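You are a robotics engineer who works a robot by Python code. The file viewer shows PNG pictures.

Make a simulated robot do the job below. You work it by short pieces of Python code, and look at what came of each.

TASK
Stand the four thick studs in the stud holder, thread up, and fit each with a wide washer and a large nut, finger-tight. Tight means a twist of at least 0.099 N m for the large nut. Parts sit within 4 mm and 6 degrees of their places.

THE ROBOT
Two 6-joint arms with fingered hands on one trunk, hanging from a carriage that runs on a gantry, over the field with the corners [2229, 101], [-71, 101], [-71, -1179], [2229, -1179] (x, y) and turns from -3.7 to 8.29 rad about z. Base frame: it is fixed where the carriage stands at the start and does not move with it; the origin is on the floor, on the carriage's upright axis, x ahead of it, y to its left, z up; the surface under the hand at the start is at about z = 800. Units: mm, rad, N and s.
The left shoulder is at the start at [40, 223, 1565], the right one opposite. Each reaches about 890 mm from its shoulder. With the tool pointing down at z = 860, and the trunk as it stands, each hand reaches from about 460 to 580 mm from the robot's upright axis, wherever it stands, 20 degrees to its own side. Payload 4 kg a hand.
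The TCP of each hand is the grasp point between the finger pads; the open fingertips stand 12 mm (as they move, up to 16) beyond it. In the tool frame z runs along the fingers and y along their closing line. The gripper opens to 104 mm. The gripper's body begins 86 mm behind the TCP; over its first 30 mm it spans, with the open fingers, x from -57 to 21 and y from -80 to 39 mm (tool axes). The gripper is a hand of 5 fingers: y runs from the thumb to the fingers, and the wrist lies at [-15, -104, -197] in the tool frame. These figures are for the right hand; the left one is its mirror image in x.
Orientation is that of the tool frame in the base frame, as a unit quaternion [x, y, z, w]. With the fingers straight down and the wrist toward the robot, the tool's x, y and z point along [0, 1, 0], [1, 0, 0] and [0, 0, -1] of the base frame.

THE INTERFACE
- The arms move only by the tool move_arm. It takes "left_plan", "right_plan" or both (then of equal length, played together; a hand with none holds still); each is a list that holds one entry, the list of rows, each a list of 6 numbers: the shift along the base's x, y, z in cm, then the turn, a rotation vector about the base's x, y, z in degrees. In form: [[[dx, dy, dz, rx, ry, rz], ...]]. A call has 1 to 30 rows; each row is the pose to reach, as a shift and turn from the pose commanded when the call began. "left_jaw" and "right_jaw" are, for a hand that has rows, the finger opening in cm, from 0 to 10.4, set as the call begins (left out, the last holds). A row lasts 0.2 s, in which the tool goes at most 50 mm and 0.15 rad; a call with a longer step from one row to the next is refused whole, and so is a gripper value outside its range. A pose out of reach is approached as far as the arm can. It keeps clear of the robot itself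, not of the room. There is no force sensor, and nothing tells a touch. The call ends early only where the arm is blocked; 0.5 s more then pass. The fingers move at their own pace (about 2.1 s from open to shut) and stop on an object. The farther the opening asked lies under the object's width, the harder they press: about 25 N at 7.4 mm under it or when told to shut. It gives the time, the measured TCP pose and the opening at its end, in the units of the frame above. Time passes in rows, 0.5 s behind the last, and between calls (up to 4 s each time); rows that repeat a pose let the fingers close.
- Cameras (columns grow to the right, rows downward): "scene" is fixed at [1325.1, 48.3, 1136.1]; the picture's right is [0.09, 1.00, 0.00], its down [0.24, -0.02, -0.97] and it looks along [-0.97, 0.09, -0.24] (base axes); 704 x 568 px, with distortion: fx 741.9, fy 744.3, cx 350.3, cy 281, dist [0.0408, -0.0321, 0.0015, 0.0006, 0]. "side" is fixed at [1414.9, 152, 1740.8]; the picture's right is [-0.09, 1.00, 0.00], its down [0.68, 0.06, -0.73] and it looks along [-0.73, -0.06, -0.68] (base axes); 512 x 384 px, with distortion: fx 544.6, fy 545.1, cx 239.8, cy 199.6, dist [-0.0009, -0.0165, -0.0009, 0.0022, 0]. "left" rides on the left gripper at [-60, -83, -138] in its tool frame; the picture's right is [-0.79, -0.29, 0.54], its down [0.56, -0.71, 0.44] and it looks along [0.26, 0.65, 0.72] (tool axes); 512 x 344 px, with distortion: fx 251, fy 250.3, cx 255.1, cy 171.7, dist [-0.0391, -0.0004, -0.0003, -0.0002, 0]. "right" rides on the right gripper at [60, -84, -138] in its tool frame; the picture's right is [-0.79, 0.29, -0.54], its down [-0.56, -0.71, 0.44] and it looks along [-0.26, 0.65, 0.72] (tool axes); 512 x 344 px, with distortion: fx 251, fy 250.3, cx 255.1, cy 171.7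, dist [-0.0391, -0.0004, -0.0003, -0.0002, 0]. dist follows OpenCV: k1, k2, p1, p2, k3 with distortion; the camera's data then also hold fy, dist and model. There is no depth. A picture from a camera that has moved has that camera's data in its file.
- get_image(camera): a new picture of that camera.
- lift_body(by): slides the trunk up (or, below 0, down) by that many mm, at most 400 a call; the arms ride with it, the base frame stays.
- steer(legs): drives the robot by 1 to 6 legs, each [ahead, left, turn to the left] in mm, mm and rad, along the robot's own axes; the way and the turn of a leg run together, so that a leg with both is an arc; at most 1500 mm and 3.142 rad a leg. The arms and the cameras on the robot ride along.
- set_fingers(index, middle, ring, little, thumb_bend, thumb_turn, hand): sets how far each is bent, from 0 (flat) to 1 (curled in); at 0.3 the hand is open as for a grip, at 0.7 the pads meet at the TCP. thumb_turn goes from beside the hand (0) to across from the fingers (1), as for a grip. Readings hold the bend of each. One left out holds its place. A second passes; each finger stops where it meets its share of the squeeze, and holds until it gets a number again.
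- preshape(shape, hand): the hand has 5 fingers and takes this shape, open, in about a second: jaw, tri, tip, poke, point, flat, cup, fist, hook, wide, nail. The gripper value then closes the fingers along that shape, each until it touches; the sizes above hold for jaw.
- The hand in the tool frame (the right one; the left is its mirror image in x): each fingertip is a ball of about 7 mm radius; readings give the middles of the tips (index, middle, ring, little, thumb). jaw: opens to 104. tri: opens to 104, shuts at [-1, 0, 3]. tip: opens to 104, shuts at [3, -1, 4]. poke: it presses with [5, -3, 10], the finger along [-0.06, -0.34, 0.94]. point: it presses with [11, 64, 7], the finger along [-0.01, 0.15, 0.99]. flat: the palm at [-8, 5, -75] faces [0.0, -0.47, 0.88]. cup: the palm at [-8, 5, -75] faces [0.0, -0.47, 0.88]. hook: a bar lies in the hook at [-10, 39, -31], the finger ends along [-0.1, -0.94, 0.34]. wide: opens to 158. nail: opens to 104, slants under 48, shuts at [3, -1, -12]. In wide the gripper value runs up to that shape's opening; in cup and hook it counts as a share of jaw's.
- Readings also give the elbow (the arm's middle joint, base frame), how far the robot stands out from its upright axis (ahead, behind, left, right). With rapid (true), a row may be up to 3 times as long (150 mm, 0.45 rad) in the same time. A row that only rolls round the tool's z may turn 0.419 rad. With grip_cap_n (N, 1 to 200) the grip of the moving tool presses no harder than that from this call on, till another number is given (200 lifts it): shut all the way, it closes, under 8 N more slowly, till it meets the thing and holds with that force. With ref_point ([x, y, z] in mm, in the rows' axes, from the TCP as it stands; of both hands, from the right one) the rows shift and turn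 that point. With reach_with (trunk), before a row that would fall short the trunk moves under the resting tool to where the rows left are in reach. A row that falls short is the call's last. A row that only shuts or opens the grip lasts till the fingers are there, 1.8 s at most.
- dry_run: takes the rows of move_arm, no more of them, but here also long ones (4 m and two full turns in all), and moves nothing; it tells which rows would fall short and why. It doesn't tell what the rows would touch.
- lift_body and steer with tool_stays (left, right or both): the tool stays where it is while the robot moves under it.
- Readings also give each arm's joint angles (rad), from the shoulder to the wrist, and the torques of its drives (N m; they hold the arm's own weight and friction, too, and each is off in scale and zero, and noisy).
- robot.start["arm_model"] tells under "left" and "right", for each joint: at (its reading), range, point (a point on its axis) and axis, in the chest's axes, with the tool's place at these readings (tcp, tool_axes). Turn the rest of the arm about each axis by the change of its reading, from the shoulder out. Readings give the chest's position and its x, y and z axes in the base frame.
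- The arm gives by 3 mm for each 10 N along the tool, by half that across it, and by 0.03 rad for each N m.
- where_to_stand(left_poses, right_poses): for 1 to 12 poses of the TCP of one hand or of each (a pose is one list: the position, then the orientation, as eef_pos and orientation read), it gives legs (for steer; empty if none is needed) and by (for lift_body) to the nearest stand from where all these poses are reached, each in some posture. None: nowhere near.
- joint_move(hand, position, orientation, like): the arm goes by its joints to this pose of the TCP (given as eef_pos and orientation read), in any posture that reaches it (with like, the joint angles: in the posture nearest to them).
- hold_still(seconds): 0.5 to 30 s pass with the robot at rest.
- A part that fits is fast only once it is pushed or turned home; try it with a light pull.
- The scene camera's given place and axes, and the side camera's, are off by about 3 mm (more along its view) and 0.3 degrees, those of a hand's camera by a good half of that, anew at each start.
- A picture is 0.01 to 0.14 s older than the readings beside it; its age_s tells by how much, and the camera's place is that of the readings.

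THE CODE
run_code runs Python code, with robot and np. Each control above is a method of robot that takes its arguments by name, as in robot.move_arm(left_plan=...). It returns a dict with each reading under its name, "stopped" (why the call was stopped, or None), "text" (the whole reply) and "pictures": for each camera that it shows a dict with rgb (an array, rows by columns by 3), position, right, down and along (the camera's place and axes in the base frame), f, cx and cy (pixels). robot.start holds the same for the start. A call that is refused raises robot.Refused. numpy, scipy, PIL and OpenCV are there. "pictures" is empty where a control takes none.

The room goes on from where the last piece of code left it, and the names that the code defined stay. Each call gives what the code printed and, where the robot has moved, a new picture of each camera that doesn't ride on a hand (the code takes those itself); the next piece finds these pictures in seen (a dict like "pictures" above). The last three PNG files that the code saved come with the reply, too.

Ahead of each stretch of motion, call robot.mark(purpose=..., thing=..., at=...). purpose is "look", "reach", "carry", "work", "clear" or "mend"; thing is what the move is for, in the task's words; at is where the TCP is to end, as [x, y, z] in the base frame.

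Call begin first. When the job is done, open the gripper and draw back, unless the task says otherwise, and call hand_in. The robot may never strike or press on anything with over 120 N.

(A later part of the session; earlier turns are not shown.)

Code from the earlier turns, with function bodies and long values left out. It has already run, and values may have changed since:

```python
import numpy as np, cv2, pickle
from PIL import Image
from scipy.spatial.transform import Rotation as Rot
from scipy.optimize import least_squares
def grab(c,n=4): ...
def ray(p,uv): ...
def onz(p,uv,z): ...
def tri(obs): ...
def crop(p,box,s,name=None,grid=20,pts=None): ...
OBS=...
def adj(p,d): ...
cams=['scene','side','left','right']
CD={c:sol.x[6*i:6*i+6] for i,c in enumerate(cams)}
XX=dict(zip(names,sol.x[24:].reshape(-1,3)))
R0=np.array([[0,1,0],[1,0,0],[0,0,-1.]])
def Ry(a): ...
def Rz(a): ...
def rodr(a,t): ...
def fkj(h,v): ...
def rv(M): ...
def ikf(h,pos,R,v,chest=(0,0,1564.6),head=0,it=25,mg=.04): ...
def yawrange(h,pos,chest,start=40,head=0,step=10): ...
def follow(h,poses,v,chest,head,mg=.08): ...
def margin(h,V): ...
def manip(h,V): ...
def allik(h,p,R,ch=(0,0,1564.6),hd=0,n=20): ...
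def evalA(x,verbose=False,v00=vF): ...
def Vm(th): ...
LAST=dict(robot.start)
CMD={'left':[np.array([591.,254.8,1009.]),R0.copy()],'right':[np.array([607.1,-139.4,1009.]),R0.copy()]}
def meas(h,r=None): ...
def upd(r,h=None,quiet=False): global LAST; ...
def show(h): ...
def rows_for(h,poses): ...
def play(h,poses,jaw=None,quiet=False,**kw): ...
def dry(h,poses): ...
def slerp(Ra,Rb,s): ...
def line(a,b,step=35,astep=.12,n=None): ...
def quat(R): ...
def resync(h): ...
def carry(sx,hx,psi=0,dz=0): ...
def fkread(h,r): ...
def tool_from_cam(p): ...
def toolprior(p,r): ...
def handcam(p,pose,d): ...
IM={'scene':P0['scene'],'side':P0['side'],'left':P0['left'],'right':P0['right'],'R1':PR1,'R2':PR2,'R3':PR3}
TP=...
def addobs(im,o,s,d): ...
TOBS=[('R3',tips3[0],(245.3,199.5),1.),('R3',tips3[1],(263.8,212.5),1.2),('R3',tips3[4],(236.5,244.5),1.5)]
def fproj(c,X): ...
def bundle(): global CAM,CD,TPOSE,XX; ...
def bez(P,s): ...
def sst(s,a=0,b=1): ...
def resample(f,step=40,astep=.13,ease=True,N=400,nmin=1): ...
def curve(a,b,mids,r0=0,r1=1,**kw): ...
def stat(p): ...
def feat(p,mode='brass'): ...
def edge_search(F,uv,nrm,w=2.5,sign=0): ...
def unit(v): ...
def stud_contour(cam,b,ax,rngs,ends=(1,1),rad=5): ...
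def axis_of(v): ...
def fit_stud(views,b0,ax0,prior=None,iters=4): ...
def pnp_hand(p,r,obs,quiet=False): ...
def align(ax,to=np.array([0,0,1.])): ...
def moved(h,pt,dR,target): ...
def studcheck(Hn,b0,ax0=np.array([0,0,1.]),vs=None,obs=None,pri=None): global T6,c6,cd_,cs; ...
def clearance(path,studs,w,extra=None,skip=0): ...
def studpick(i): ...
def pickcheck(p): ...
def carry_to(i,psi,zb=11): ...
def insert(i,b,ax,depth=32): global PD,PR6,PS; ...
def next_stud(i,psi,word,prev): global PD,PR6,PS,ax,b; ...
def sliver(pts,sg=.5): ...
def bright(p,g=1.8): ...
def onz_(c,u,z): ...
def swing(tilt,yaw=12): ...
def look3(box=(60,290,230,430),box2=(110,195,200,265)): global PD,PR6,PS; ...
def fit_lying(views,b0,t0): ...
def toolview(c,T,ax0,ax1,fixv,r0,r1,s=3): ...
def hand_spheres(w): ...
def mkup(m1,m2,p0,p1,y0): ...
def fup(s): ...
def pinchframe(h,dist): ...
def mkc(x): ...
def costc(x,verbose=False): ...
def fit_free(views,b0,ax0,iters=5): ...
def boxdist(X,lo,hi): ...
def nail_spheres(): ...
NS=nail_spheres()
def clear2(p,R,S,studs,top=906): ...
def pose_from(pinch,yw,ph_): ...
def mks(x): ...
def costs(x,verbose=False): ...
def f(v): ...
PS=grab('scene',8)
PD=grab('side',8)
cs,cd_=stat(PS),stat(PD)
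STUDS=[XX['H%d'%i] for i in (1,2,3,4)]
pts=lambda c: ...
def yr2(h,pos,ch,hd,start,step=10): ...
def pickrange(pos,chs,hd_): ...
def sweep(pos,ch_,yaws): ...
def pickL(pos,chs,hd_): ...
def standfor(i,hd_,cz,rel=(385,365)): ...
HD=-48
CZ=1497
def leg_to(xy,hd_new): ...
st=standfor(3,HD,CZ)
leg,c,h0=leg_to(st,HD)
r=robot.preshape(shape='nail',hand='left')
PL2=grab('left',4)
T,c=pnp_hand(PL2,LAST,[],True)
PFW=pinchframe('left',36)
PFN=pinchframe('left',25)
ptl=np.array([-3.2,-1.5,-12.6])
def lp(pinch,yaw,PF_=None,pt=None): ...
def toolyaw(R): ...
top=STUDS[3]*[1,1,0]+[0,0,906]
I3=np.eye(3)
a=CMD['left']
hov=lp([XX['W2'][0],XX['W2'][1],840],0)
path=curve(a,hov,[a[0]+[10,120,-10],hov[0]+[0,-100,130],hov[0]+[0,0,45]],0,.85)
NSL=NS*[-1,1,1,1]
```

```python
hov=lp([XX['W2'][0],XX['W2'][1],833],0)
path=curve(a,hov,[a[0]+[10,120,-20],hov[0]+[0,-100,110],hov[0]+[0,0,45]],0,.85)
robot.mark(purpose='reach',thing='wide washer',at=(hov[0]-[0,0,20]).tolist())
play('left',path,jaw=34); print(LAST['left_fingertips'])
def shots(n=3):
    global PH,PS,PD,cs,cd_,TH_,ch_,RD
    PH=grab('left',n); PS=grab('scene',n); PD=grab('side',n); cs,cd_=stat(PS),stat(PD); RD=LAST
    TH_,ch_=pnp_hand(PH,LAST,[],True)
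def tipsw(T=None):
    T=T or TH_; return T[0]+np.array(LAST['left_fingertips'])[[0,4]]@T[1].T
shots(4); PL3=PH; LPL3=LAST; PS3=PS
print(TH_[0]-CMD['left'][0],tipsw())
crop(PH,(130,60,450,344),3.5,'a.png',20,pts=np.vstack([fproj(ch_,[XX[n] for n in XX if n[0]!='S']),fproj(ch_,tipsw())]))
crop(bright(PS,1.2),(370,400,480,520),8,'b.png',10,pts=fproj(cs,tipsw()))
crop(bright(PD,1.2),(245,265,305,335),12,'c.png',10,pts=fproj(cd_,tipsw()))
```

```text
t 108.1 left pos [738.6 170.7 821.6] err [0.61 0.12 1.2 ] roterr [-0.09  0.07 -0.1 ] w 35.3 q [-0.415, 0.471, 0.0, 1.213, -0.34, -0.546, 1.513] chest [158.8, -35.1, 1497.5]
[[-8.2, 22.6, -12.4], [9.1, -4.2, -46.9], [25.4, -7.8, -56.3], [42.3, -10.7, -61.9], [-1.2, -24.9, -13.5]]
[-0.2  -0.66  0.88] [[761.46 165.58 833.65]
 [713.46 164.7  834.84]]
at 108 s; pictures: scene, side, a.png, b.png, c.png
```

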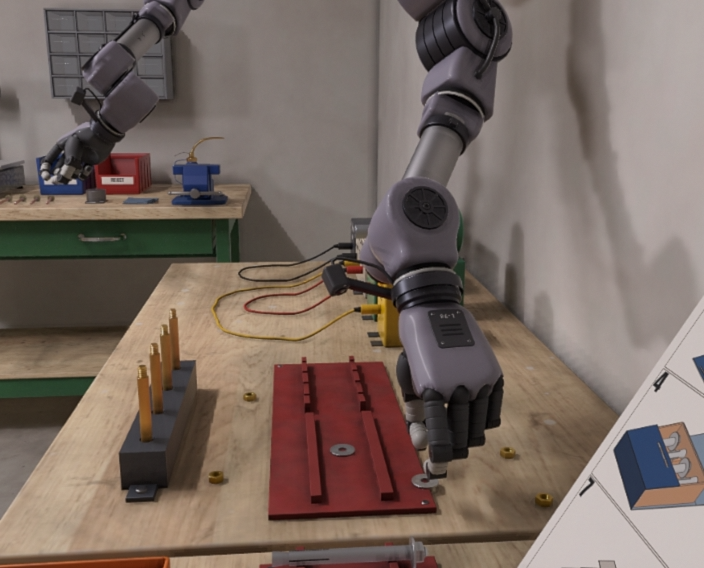

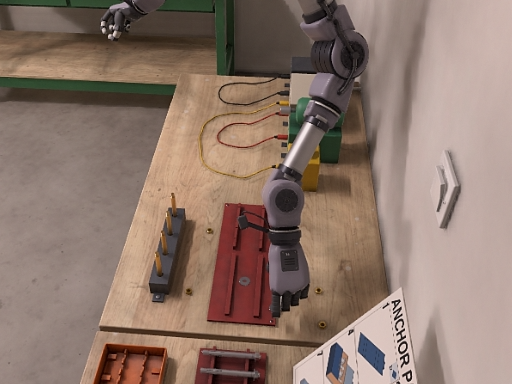

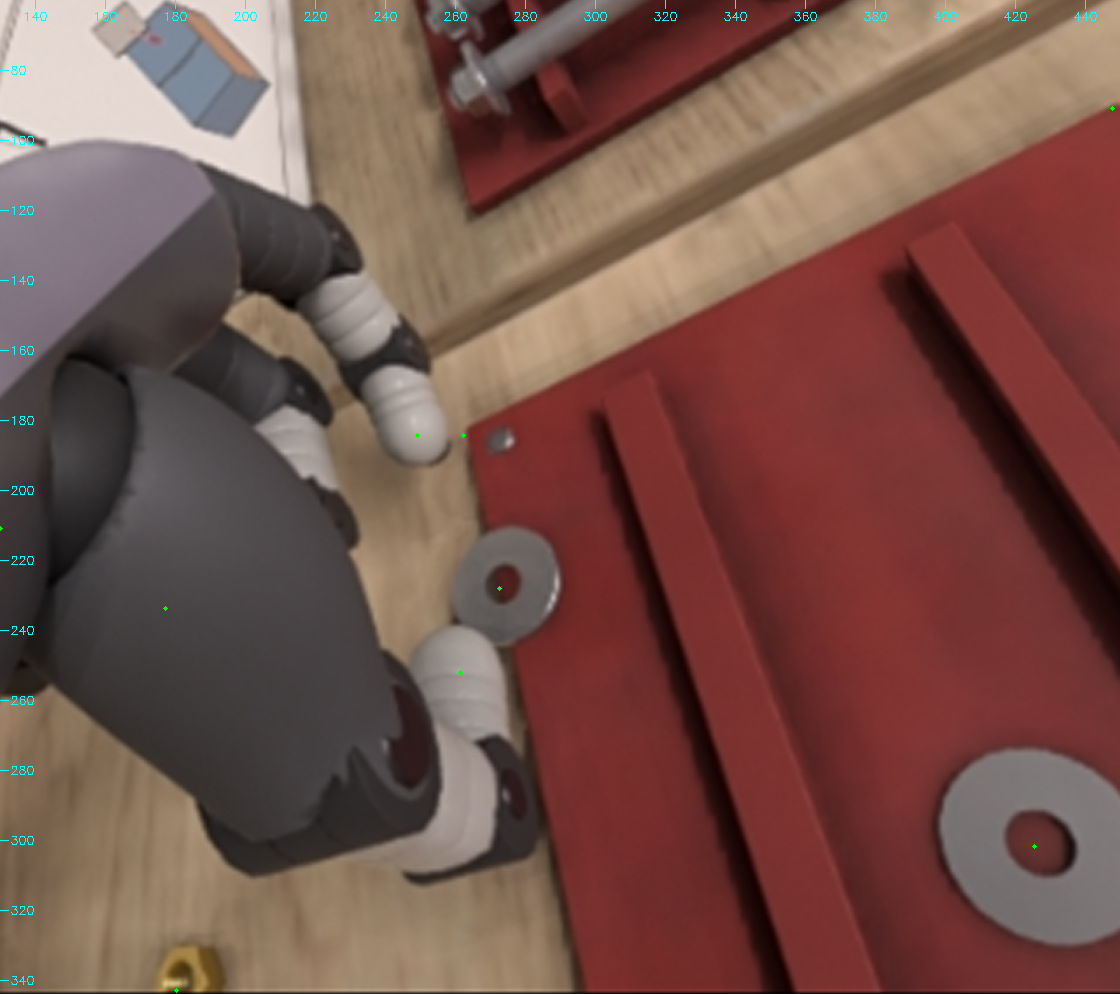

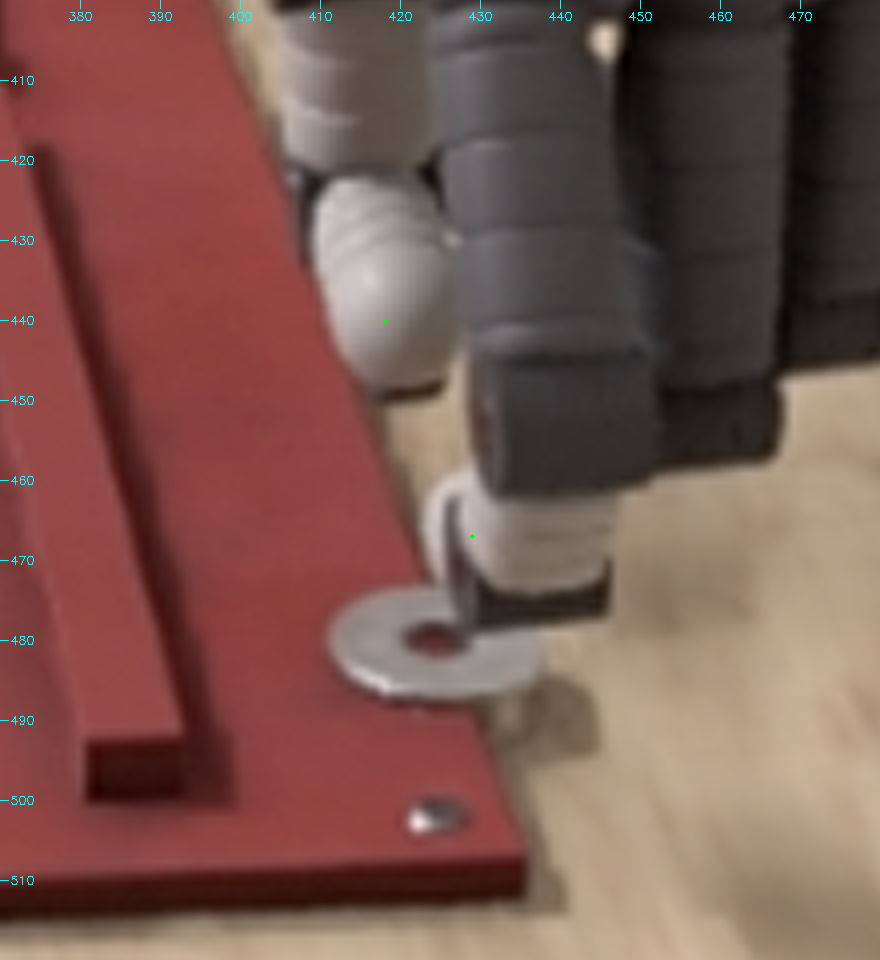

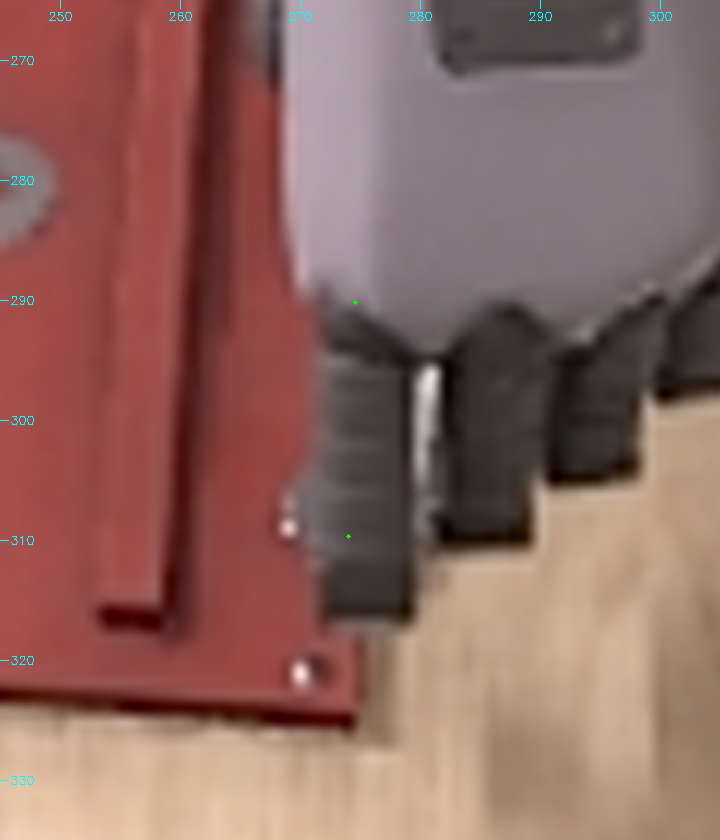

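```python
IM['L3']=PL3; TP['L3']=toolprior(PL3,LPL3)
addobs('L3',(130,60),3.5,dict(W2=(505,584),W1=(1041,843),p2=(469,428)))
tl=np.array(LPL3['left_fingertips'])
TOBS=[t+(t[0],) for t in TOBS if len(t)==4]+[t for t in TOBS if len(t)==5]
TOBS+=[('L3',tl[0],(130+416/3.5,60+434/3.5),1.,'L3'),('L3',tl[4],(130+458/3.5,60+672/3.5),1.2,'L3'),('L3',tl[0],(429.8,466.9),1.,'scene'),('L3',tl[4],(419.1,440.6),1.,'scene')]
def bundle():
    global XX,CD,CAM,TPOSE
    names=[n for n in OBS if len(OBS[n])>1]; hk=list(TP)
    by={k:([i for i,n in enumerate(names) for c,u in OBS[n] if c==k],np.array([u for n in names for c,u in OBS[n] if c==k])) for k in IM}
    def build(v):
        cd={c:v[6*i:6*i+6] for i,c in enumerate(cams)};C={};T={}
        for k in IM:
            if k in TP:
                d=v[24+6*hk.index(k):][:6]; T[k]=(TP[k][0]+d[:3],Rot.from_rotvec(np.radians(d[3:])).as_matrix()@TP[k][1])
                C[k]=handcam(IM[k],T[k],cd[IM[k]['name']])
            else: C[k]=adj(IM[k],cd[IM[k]['name']])
        return cd,C,T,v[24+6*len(hk):].reshape(-1,3)
    def res(v):
        cd,C,T,X=build(v);r=[]
        for k in IM:
            if len(by[k][0]): r.append(((fproj(C[k],X[by[k][0]])-by[k][1])/.4).ravel())
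        for k,tp,u,sg,ck in TOBS: r.append((fproj(C[ck],T[k][0]+T[k][1]@tp)[0]-u)/sg)
        for i,c in enumerate(cams):
            k=1 if i<2 else .6
            r.append(cd[c]/(k*np.array([2,2,3.5,.2,.2,.2])))
        r.append((v[24:24+6*len(hk)].reshape(-1,6)/[.8,.8,.8,.12,.12,.12]).ravel())
        return np.concatenate(r)
    X0=np.array([XX[n] if n in XX else tri([(IM[c],np.array(u)) for c,u in OBS[n]])[0] for n in names])
    s=least_squares(res,np.r_[np.zeros(24+6*len(hk)),X0.ravel()],loss='soft_l1',f_scale=2)
    CD,CAM,TPOSE,X=build(s.x); XX=dict(zip(names,X))
    print('rms',np.std(s.fun)); print(CD); print(dict(zip(hk,s.x[24:24+6*len(hk)].reshape(-1,6))))
    for k,tp,u,sg,ck in TOBS: print(k,ck,fproj(CAM[ck],TPOSE[k][0]+TPOSE[k][1]@tp)[0]-u)
bundle()
for n in XX:
    if n[0] in 'HWNp': print(n,XX[n])
print(TPOSE['L3'][0]-CMD['left'][0],np.degrees(rv(TPOSE['L3'][1]@CMD['left'][1].T)),tipsw(TPOSE['L3']))
# washer size
c=CAM['L3']
for n,z,pts in (('W2',808.3,[(454,585),(560,583),(509,526),(503,645)]),('W1',808.3,[(939,830),(1025,748),(1065,945),(1005,837),(1076,850),(1036,810),(1048,877)])):
    print(n,[np.linalg.norm(onz(c,(130+u/3.5,60+v/3.5),z)[:2]-XX[n][:2]).round(1) for u,v in pts])
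```

```text
rms 0.6080697091183713
{'scene': array([ 0.19, -0.44, -2.41, -0.03, -0.05, -0.27]), 'side': array([-0.58,  0.4 , -1.49,  0.01,  0.09, -0.05]), 'left': array([ 0.54,  0.05,  1.6 , -0.08, -0.04, -0.07]), 'right': array([-0.04,  0.17, -2.61, -0.16,  0.28,  0.04])}
{'left': array([ 0.23, -0.54, -0.31,  0.  ,  0.01,  0.04]), 'right': array([ 0.05,  0.54, -0.09, -0.02, -0.  ,  0.09]), 'R1': array([ 0.04,  0.24, -0.06, -0.08, -0.06, -0.11]), 'R2': array([-0.15, -0.29,  0.47, -0.03, -0.06, -0.08]), 'R3': array([-0.23, -0.62, -0.05, -0.02,  0.06, -0.11]), 'L3': array([-0.15,  0.76, -0.06,  0.01,  0.  ,  0.08])}
R3 R3 [-1.15 -0.36]
R3 R3 [-0.1  -0.98]
R3 R3 [2.23 1.88]
L3 L3 [ 0.55 -0.05]
L3 L3 [ 0.6  -0.23]
L3 scene [ 0.56 -0.16]
L3 scene [ 0.18 -0.66]
H1 [513.87 -80.74 836.62]
H2 [574.04 -80.46 836.67]
H3 [633.95 -80.59 836.4 ]
H4 [693.93 -80.52 836.38]
p1 [778.14  29.87 805.74]
p2 [777.4  168.56 805.59]
p3 [429.36  29.89 805.69]
p4 [428.76 169.33 805.7 ]
W1 [673.13  98.28 808.3 ]
W2 [737.24 166.68 808.17]
W3 [606.58 223.31 802.16]
W4 [533.54 204.83 802.14]
N1 [708.34 -19.02 806.76]
N2 [526.05   2.75 806.75]
N3 [681.87 257.45 806.78]
N4 [768.66 263.34 806.47]
[-0.34  0.1   0.82] [-0.15  0.11 -0.08] [[761.32 166.37 833.59]
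 [713.32 165.42 834.78]]
W2 [np.float64(11.8), np.float64(12.4), np.float64(12.1), np.float64(12.2)]
W1 [np.float64(12.2), np.float64(11.9), np.float64(11.9), np.float64(4.2), np.float64(3.9), np.float64(4.0), np.float64(4.1)]
at 108 s; pictures: none, as the robot has not moved
```

```python
CMD['left']=[TPOSE['L3'][0].copy(),TPOSE['L3'][1].copy()]
p,R=CMD['left']; d=np.array([.2,.9,-21.5])
tq0=np.array(LAST['left_joint torques'])
play('left',[(p+d*[1,1,k],R) for k in (.45,.8,.95,1)]); print(np.array(LAST['left_joint torques'])-tq0,LAST['left_fingertips'])
shots(2); PA=PH; PSA=PS
play('left',[CMD['left']]*3,jaw=0,grip_cap_n=5); print(LAST['left_fingertips'])
shots(2)
Image.fromarray(np.vstack([np.hstack([crop(bright(q,1.2),(200,160,310,270),6,None,10) for q in (PA,PH)]),np.hstack([crop(bright(q,1.2),(370,440,480,520),6,None,10) for q in (PSA,PS)])])).save('a.png')
```

```text
t 109.2 left pos [738.7 171.6 801.5] err [0.85 0.01 1.78] roterr [ 0.06 -0.04 -0.02] w 35.3 q [-0.358, 0.442, 0.0, 1.086, -0.408, -0.471, 1.548] chest [158.9, -35.1, 1497.5]
[-0.94 -0.14 -0.13  0.44  0.29 -0.07 -0.07] [[-8.2, 22.6, -12.4], [9.1, -4.2, -46.9], [25.4, -7.8, -56.3], [42.3, -10.7, -61.9], [0.0, -24.6, -13.8]]
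t 110.3 left pos [738.8 171.1 802. ] err [ 0.95 -0.49  2.28] roterr [ 0.06 -0.04 -0.02] w 17.9 q [-0.358, 0.442, 0.0, 1.087, -0.408, -0.473, 1.548] chest [158.9, -35.1, 1497.5]
[[-7.1, 13.6, -12.2], [9.1, -4.2, -46.9], [25.4, -7.8, -56.3], [42.3, -10.7, -61.9], [0.3, -19.1, -13.0]]
at 110 s; pictures: scene, side, a.png
```

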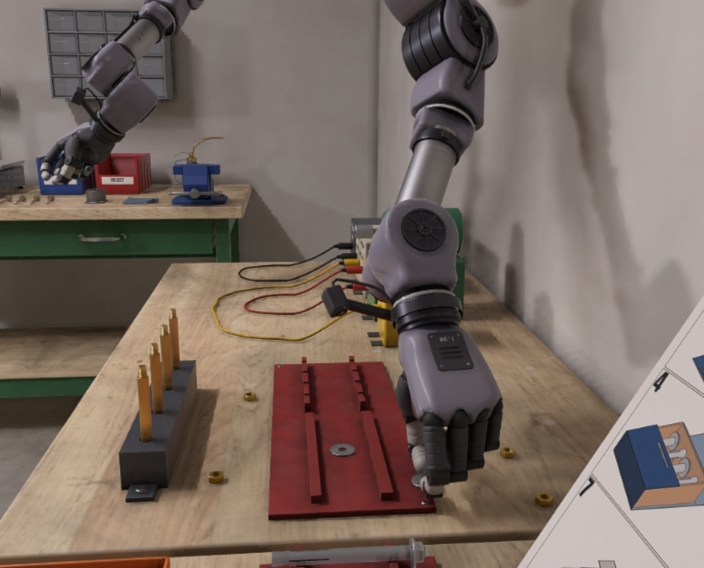

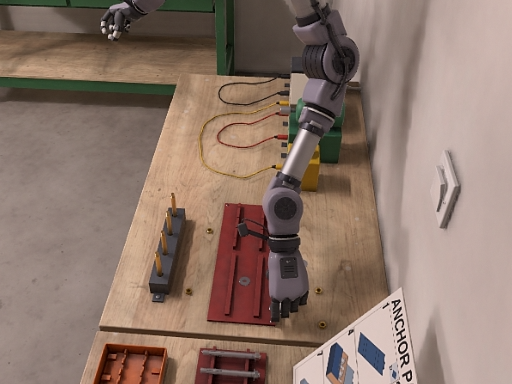

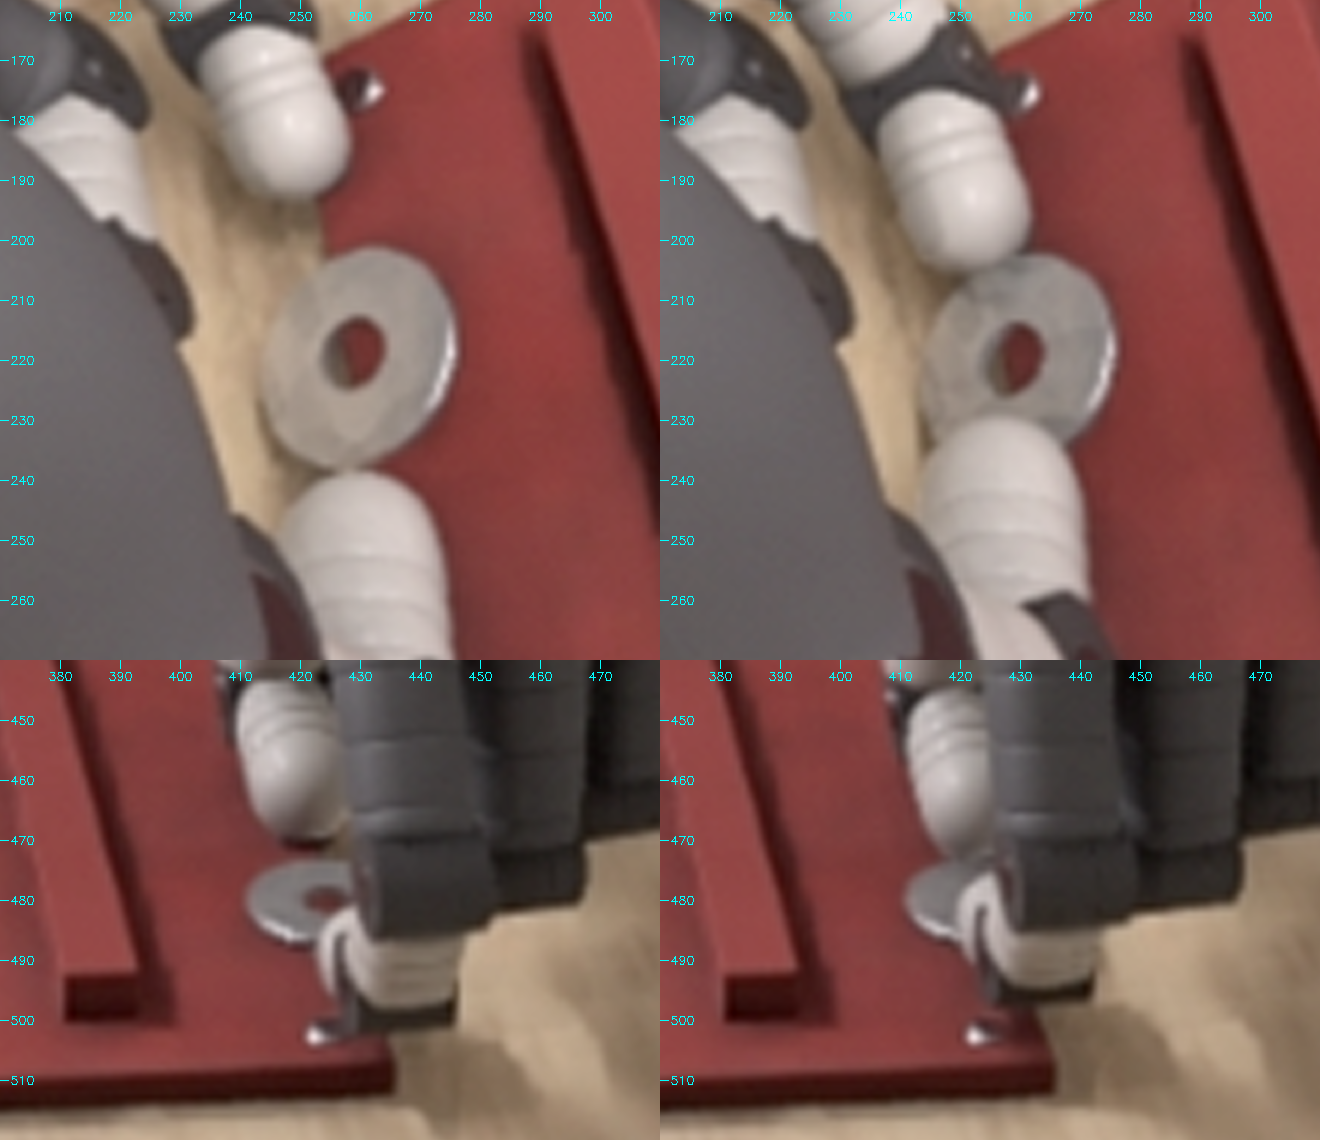

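```python
p,R=CMD['left']; PA=PH; PSA=PS
play('left',[(p+[0,0,z],R) for z in (8,16)]); print(LAST['left_fingertips'])
shots(3)
Image.fromarray(np.vstack([np.hstack([crop(bright(q,1.2),(200,160,310,270),6,None,10) for q in (PA,PH)]),np.hstack([crop(bright(q,1.2),(370,430,480,520),6,None,10) for q in (PSA,PS)])])).save('a.png')
```

```text
t 111.2 left pos [737.8 170.9 815.8] err [-0.05 -0.69  0.08] roterr [ 0.06 -0.04 -0.02] w 16.1 q [-0.401, 0.464, 0.0, 1.178, -0.358, -0.525, 1.52] chest [158.9, -35.2, 1497.5]
[[-7.0, 12.4, -12.3], [10.3, -3.0, -54.0], [26.1, -7.5, -62.1], [42.2, -9.2, -68.2], [0.3, -19.1, -13.0]]
at 111 s; pictures: scene, side, a.png
```

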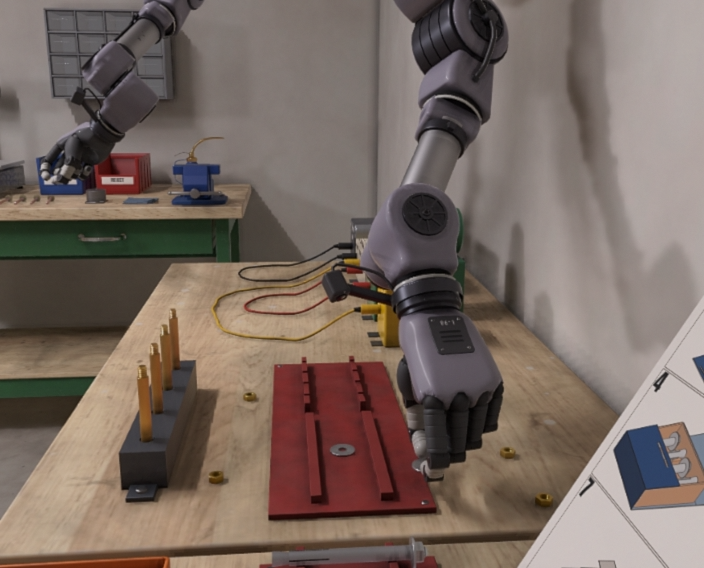

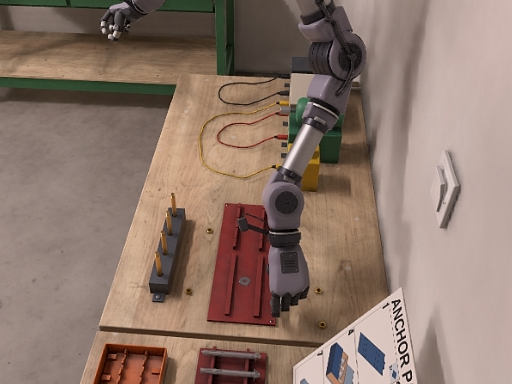

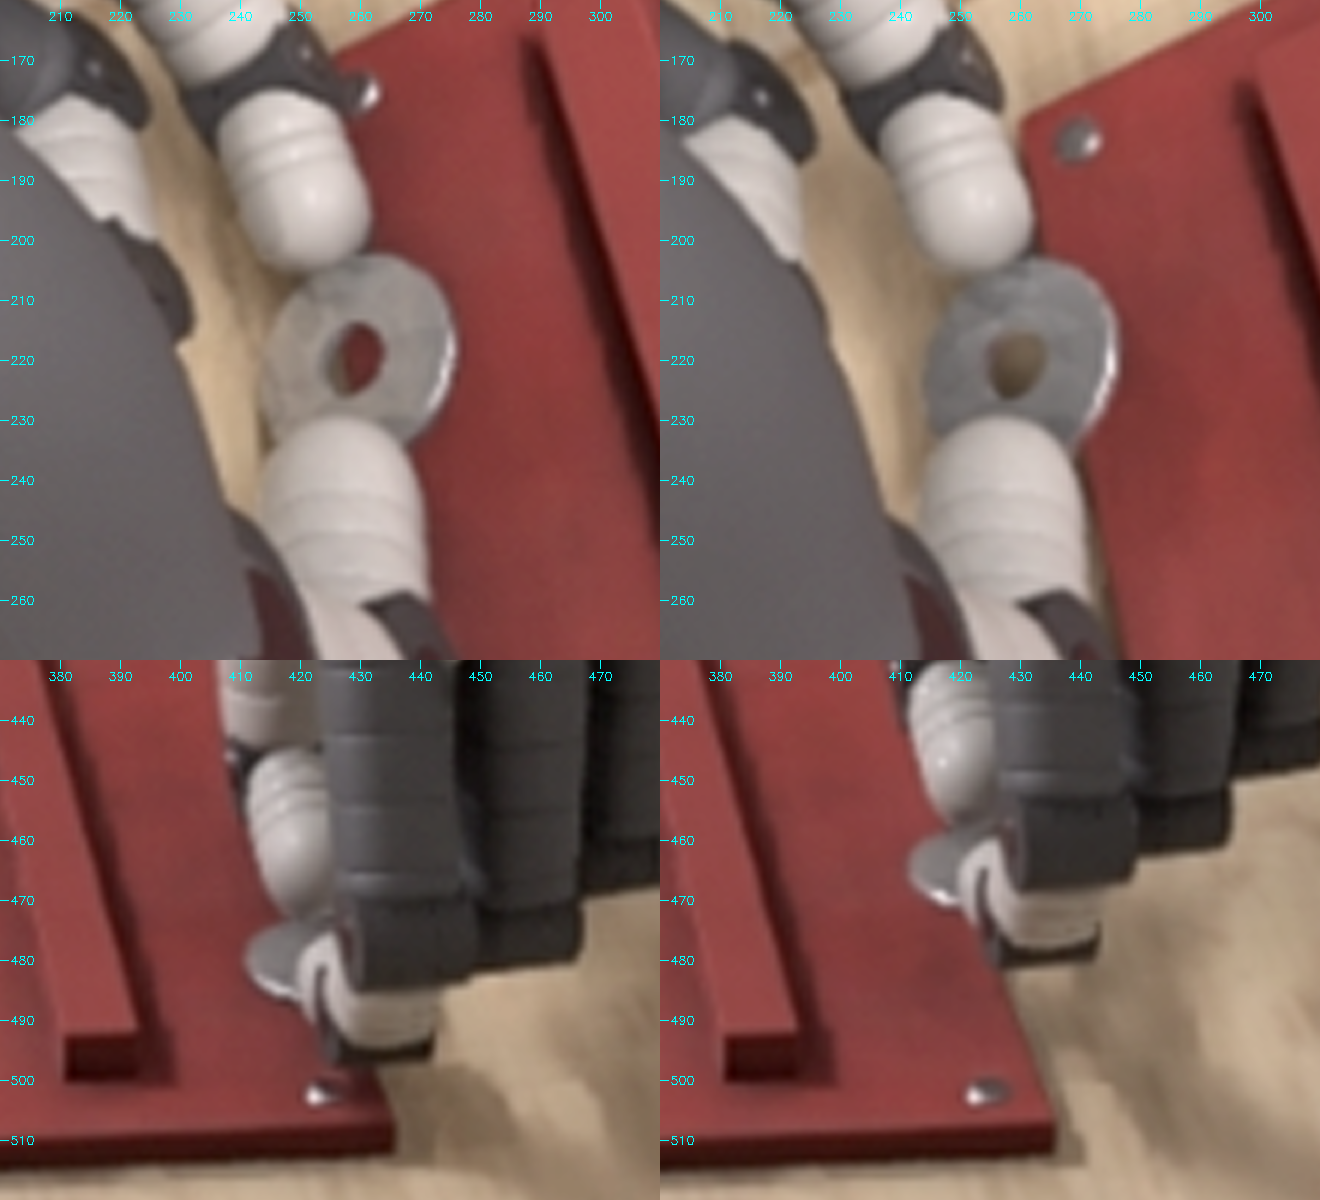

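```python
STUDS=[XX['H%d'%i] for i in (1,2,3,4)]
def intool(c,T,uv,ztool):
    o,d=ray(c,uv); o=T[1].T@(o-T[0]); d=T[1].T@d; return o+d*(ztool-o[2])/d[2]
wt=intool(ch_,TH_,(259.3,220.3),-7.0); print(wt)
a=CMD['left']; top=STUDS[3]*[1,1,0]+[0,0,906]
g=lp(top+[0,0,21],80,PFW,wt)
path=curve(a,g,[a[0]+[0,-10,70],g[0]+[15,110,30],g[0]+[0,15,15]],.05,.92,step=35,astep=.12)
ex=np.array([np.r_[wt,12]])
print([round(clear2(p,R,np.vstack([NSL,ex]),STUDS)) for p,R in path]); txt=dry('left',path).split('\n')[0]; print(txt); assert txt.startswith('every')
robot.mark(purpose='carry',thing='wide washer',at=(g[0]-[0,0,27]).tolist())
play('left',path); shots(4); print(LAST['left_fingertips'])
def circ(c,n,r,N=24):
    e1=unit(np.cross(n,[0,1,0.]) if abs(n[1])<.9 else np.cross(n,[1,0,0.]));e2=np.cross(n,e1);t=np.arange(N)*2*np.pi/N
    return c+r*(np.cos(t)[:,None]*e1+np.sin(t)[:,None]*e2)
UP=np.array([0,0,1.])
def view3(i,extra=None,zc=908,name='a.png'):
    s=STUDS[i]*[1,1,0]; pts=np.vstack([circ(s+[0,0,906],UP,3.5,12)]+([extra] if extra is not None else []))
    u=fproj(cs,s+[0,0,zc])[0].astype(int);v=fproj(cd_,s+[0,0,zc])[0].astype(int)
    ims=[crop(bright(c,1.2),bx,k,None,10,pts=fproj(c,pts)) for c,bx,k in ((cs,(u[0]-30,u[1]-35,u[0]+30,u[1]+25),12),(cd_,(v[0]-10,v[1]-18,v[0]+10,v[1]+12),24),(ch_,(225,185,305,275),8))]
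    Image.fromarray(np.hstack(ims)).save(name)
wc=TH_[0]+TH_[1]@wt
view3(3,circ(wc,UP,12,16),918); print(wc-top)
crop(PH,(0,0,512,344),2.4,'b.png',40,pts=fproj(ch_,[XX[n] for n in XX if n[0]!='S']+[s*[1,1,0]+[0,0,906] for s in STUDS]))
```

```text
[-3.66 -2.58 -7.  ]
[20, 33, 46, 59, 69, 77, 84, 91, 92, 78, 64, 53, 42, 35, 24, 12, 4]
every row is in reach
t 115.1 left pos [691.  -78.1 922. ] err [ 0.72 -0.19  2.  ] roterr [ 0.23  0.11 -0.05] w 16.0 q [0.257, -0.007, 0.0, 1.147, -0.454, -1.878, 2.353] chest [158.9, -35.1, 1497.5]
[[-7.0, 12.4, -12.3], [10.1, -2.5, -56.9], [26.9, -4.6, -64.1], [43.4, -7.7, -69.6], [0.3, -19.1, -13.0]]
[ 0.52 -0.99 22.42]
at 115 s; pictures: scene, side, a.png, b.png
```

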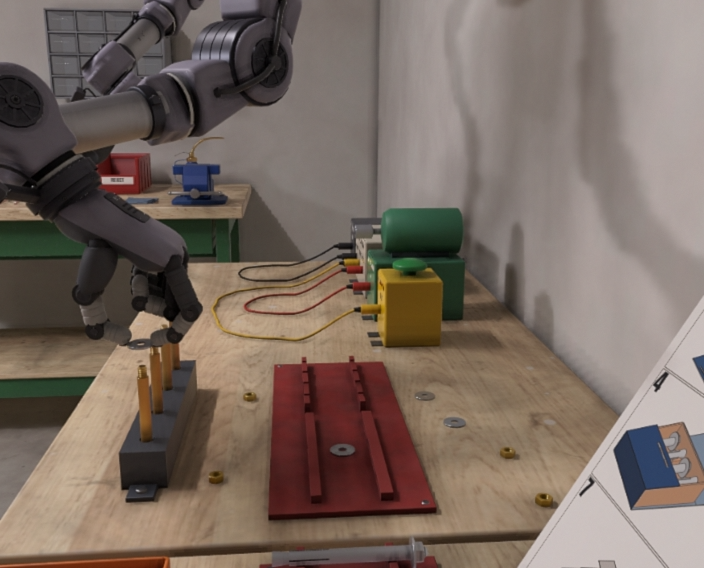

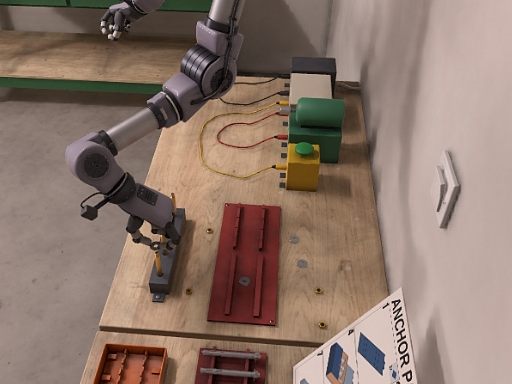

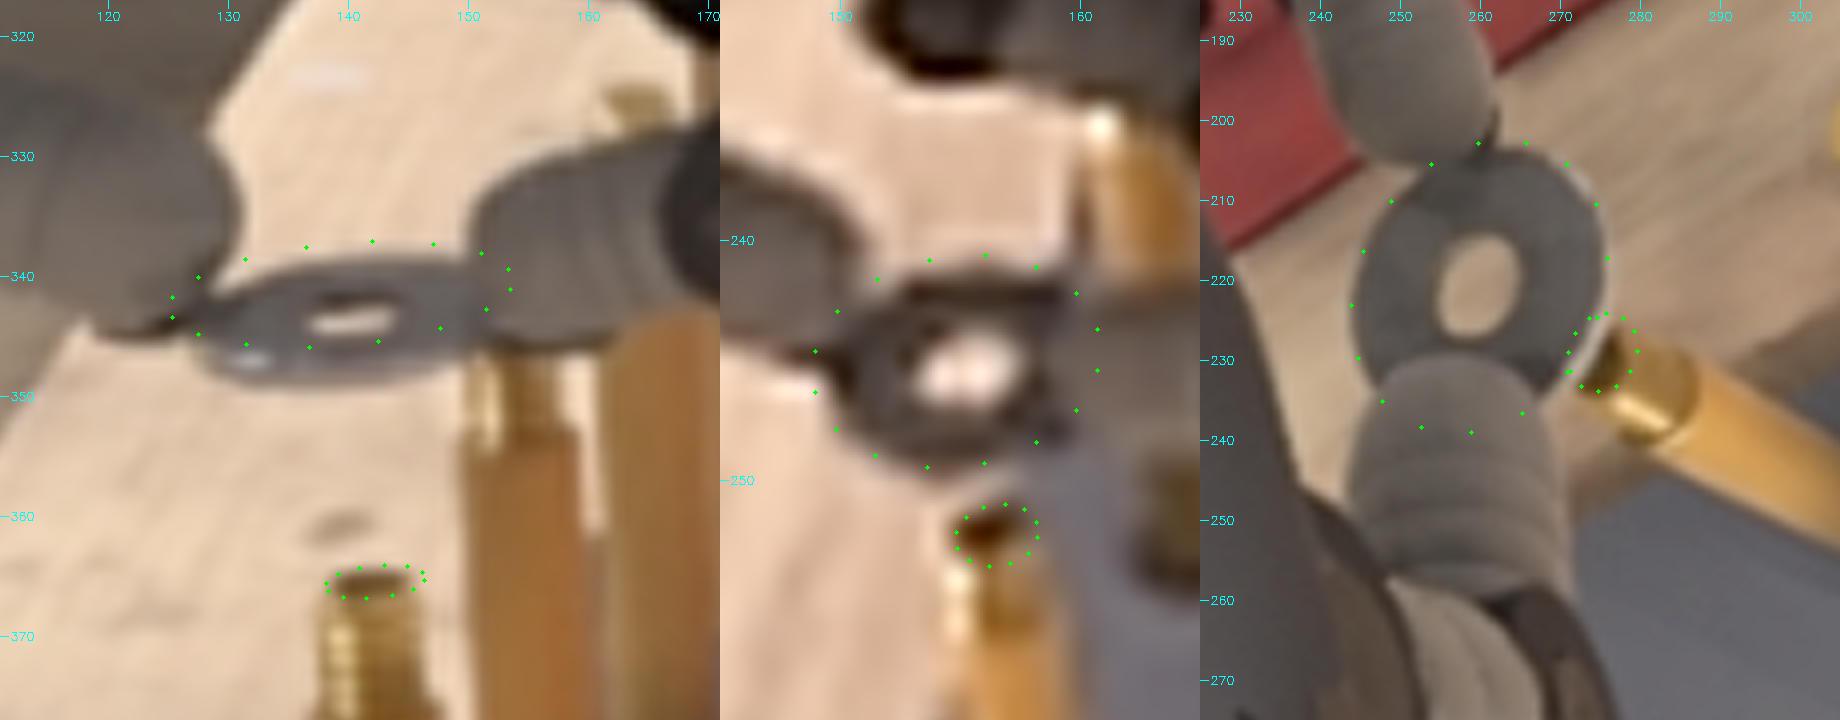

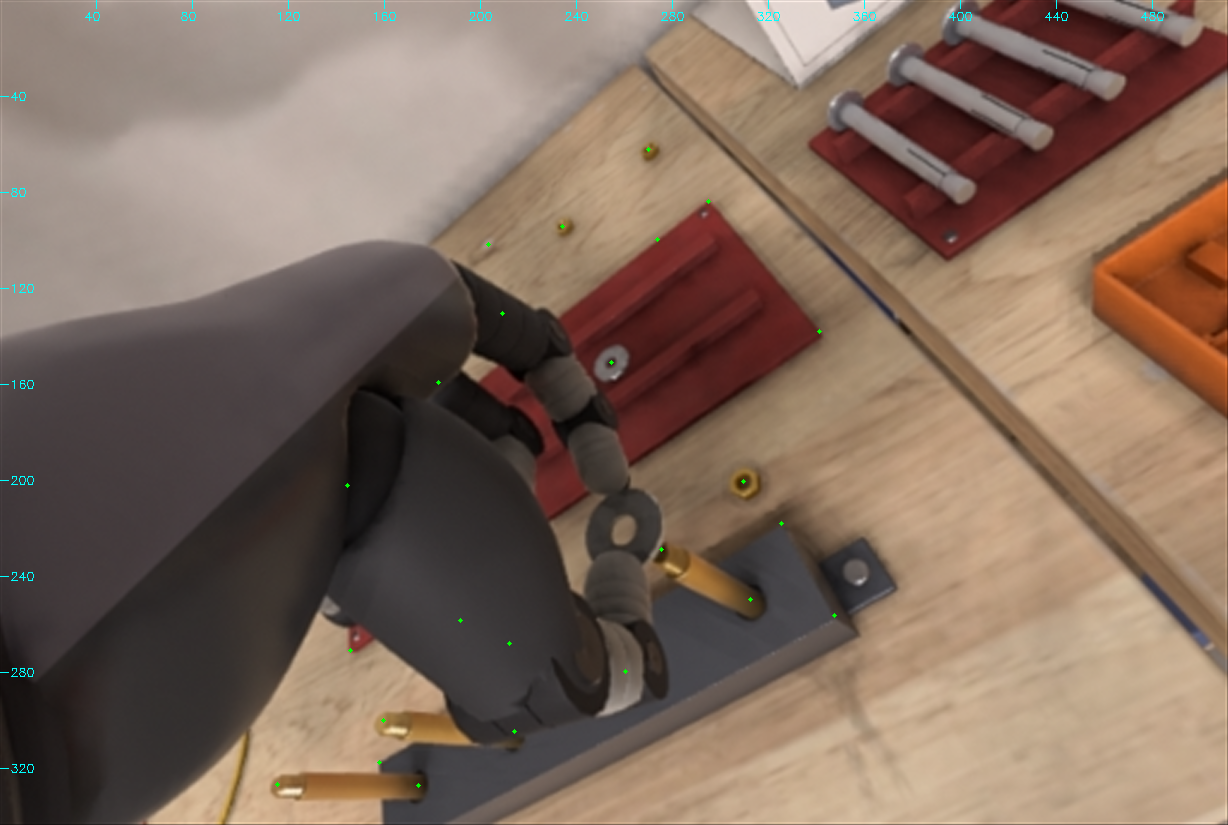

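```python
def pn(cam,X,N):
    u=fproj(cam,X); return u,unit(fproj(cam,X+.1*N)-u)
def basis(n):
    e1=unit(np.array([1.,0,0])-n*n[0]); return e1,np.cross(n,e1)
def disc_contour(cam,c,n,r,h,angs,hole=False):
    # c = centre of the top face; angs in degrees (base yaw)
    e1,e2=basis(n); t=np.radians(angs); D=np.cos(t)[:,None]*e1+np.sin(t)[:,None]*e2
    near=D@(np.array(cam['position'])-c)>0
    low=near if not hole else ~near
    return pn(cam,c+r*D-np.outer(low,n)*h,D if not hole else -D)
def side_contour(cam,b,ax,ss,rs,sides=(-1,1)):
    side=unit(np.cross(ax,b+ax*90-np.array(cam['position']))); X=[];N=[]
    for s,r in zip(ss,rs):
        for sg in sides: X.append(b+ax*s+sg*side*r);N.append(sg*side)
    return pn(cam,np.array(X),np.array(N))
def studmodel(i,d):
    b=STUDS[i]+[0,0,-30]; top=np.array([STUDS[i][0]+d[0],STUDS[i][1]+d[1],906.]); b=b+np.r_[d[2:4],0]; ax=unit(top-b); return top-ax*99.6,ax,top
def rad_s(ss): return [5 if s<88 else 3.85 for s in ss]
def edgefit(v0,groups,prior,iters=5,w0=2.5):
    # groups: list of (image, func(v)->(uv,normal), sigma)
    v=np.array(v0,float); Fs={id(g[0]):g[0]['rgb'].astype(float) for g in groups}
    for it in range(iters):
        T=[]
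        for im,fn,sg in groups:
            u,n=fn(v); e,w=edge_search(Fs[id(im)],u,n,w0 if it<2 else 1.25); T.append((e,n,np.clip(w/2.5,0,1)/sg))
        s=least_squares(lambda v:np.concatenate([((fn(v)[0]-e)*n).sum(1)*w for (im,fn,sg),(e,n,w) in zip(groups,T)]+[prior(v)]),v,loss='soft_l1'); v=s.x
    return v,T
def camv(v,pr): return handcam(PH,(pr[0]+v[:3],Rot.from_rotvec(np.radians(v[3:6])).as_matrix()@pr[1]),CD['left'])
def arcs(*rs,step=8): return np.concatenate([np.arange(a,b+1,step) for a,b in rs])
def overlay(groups,v,i,zc,name='a.png'):
    s=STUDS[i]*[1,1,0]; u=fproj(cs,s+[0,0,zc])[0].astype(int)
    ims=[]
    for im,bx,k in ((PS,(u[0]-27,u[1]-25,u[0]+27,u[1]+35),14),(PH,(235,190,335,274),10)):
        pts=[fn(v)[0] for g,fn,sg in groups if g is im]
        ims.append(crop(bright(im,1.2),bx,k,None,10,pts=np.vstack(pts) if pts else None))
    Image.fromarray(np.hstack(ims)).save(name)
def washerfit(i,wt,yaw,ss_s=(60,64,68,72,76,80,84,91,93,95,97),ss_h=(45,50,55,60,65,70,75,80,84),hole_h=True,dz0=0,c0=None):
    pr=toolprior(PH,RD); c0=pr[0]+pr[1]@wt+[0,0,dz0] if c0 is None else c0
    W=lambda v:(v[10:13],axis_of(v[13:15]))
    G=[(PS,lambda v:side_contour(cs,*studmodel(i,v[6:10])[:2],ss_s,rad_s(ss_s)),.5),
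       (PH,lambda v:side_contour(camv(v,pr),*studmodel(i,v[6:10])[:2],ss_h,rad_s(ss_h)),.5),
       (PS,lambda v:disc_contour(cs,*W(v),12,2.3,arcs((-62,18),(160,215))),.5),
       (PH,lambda v:disc_contour(camv(v,pr),*W(v),12,2.3,yaw+arcs((40,130),(-130,-30))),.5)]
    if hole_h: G.append((PH,lambda v:disc_contour(camv(v,pr),*W(v),4.2,2.3,arcs((0,340),step=20),True),.5))
    if hole_h: G.append((PS,lambda v:disc_contour(cs,*W(v),4.2,0,arcs((-60,60),step=20),True),.5))
    prior=lambda v:np.r_[v[:6]/[.8,.8,.8,.12,.12,.12],v[6:8]/1.,v[8:10]/.3,v[13:15]/.15]
    v,T=edgefit(np.r_[np.zeros(10),c0,0,0],G,prior)
    top=studmodel(i,v[6:10])[2]; c,n=W(v); Tt=(pr[0]+v[:3],Rot.from_rotvec(np.radians(v[3:6])).as_matrix()@pr[1])
    print('hand d',v[:6],'stud top',top,'washer-top',c-top,'tilt',np.degrees(n[:2]),'in tool',Tt[1].T@(c-Tt[0]))
    overlay(G,v,i,(c[2]+906)/2)
    return c,n,top,Tt
c,n,top,Tt=washerfit(3,wt,80,dz0=-1.3)
```

```text
hand d [ 1.39 -0.89  1.36  0.02 -0.01  0.02] stud top [693.51 -81.37 906.  ] washer-top [ 0.71  0.76 21.25] tilt [-0.36 -0.41] in tool [-2.04 -0.8  -4.46]
at 115 s; pictures: a.png
```

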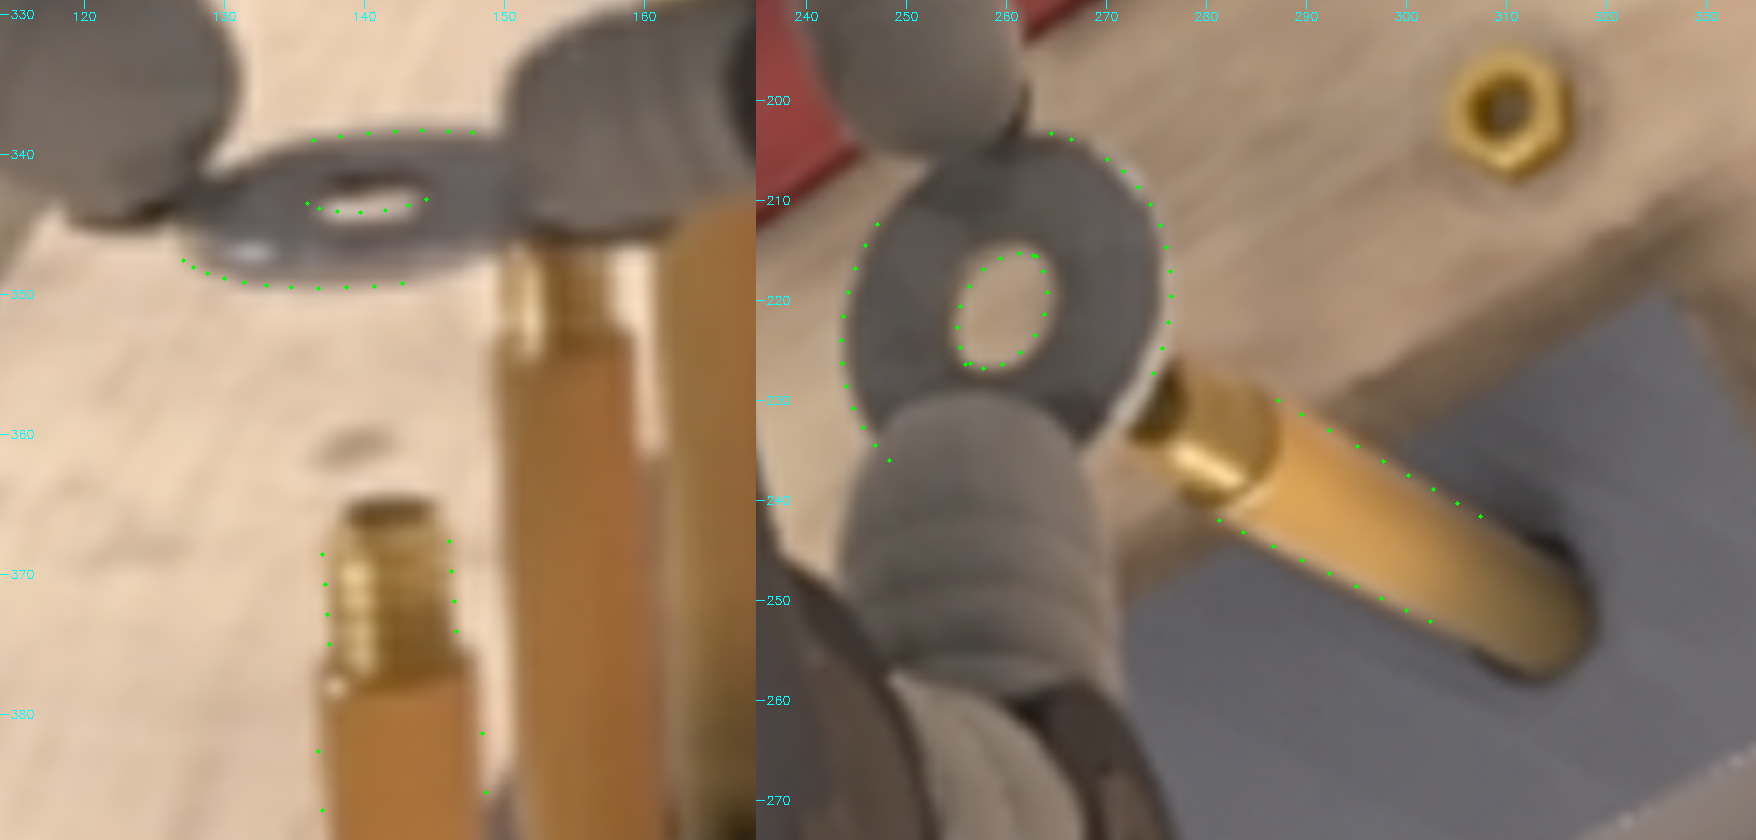

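```python
p,R=CMD['left']; d=top+[0,0,3.8]-c
play('left',[(p+d*[1,1,k],R) for k in (.45,.85,1)]); shots(4)
wt2=Tt[1].T@(c-Tt[0])
def washerfit(i,c0,yaw,ss_s=(60,64,68,72,76,80,84,91,93,95,97),ss_h=(45,50,55,60,65,70,75,80,84),hole_h=True,sarcs=((-62,18),(160,215)),harcs=((40,130),(-130,-30))):
    pr=toolprior(PH,RD)
    W=lambda v:(v[10:13],axis_of(v[13:15]))
    G=[(PS,lambda v:side_contour(cs,*studmodel(i,v[6:10])[:2],ss_s,rad_s(ss_s)),.5),
       (PH,lambda v:side_contour(camv(v,pr),*studmodel(i,v[6:10])[:2],ss_h,rad_s(ss_h)),.5),
       (PS,lambda v:disc_contour(cs,*W(v),v[15],2.3,arcs(*sarcs)),.5),
       (PH,lambda v:disc_contour(camv(v,pr),*W(v),v[16],2.3,yaw+arcs(*harcs)),.5)]
    if hole_h: G.append((PH,lambda v:disc_contour(camv(v,pr),*W(v),v[17],2.3,arcs((0,340),step=20),True),.5))
    prior=lambda v:np.r_[v[:6]/[.8,.8,.8,.12,.12,.12],v[6:8]/1.,v[8:10]/.3,v[13:15]/.15,(v[15:18]-[12,11.9,4.3])/[.1,.3,.3]]
    v,T=edgefit(np.r_[np.zeros(10),c0,0,0,12,11.9,4.3],G,prior)
    top=studmodel(i,v[6:10])[2]; c,n=W(v); Tt=(pr[0]+v[:3],Rot.from_rotvec(np.radians(v[3:6])).as_matrix()@pr[1])
    print('hand d',v[:6],'stud top',top,'washer-top',c-top,'tilt',np.degrees(n[:2]),'in tool',Tt[1].T@(c-Tt[0]),v[15:])
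    overlay(G,v,i,(c[2]+906)/2)
    return c,n,top,Tt
c,n,top,Tt=washerfit(3,top+[0,0,3.8],80,ss_s=(60,64,68,72,76,80,84,91,93),ss_h=(45,50,55,60,65,70),hole_h=False,harcs=((40,130),(-80,-30)))
```

```text
t 115.9 left pos [688.7 -77.7 904.5] err [-0.87  0.98  1.95] roterr [ 0.23  0.11 -0.17] w 16.0 q [0.267, -0.007, 0.0, 1.075, -0.447, -1.822, 2.379] chest [158.9, -35.1, 1497.5]
hand d [ 1.51 -0.21 -0.63  0.01 -0.01  0.  ] stud top [693.7 -81.3 906. ] washer-top [0.46 0.92 3.53] tilt [ 0.32 -3.44] in tool [-3.   -2.17 -6.18] [12.05 11.55  4.3 ]
at 116 s; pictures: scene, side, a.png
```

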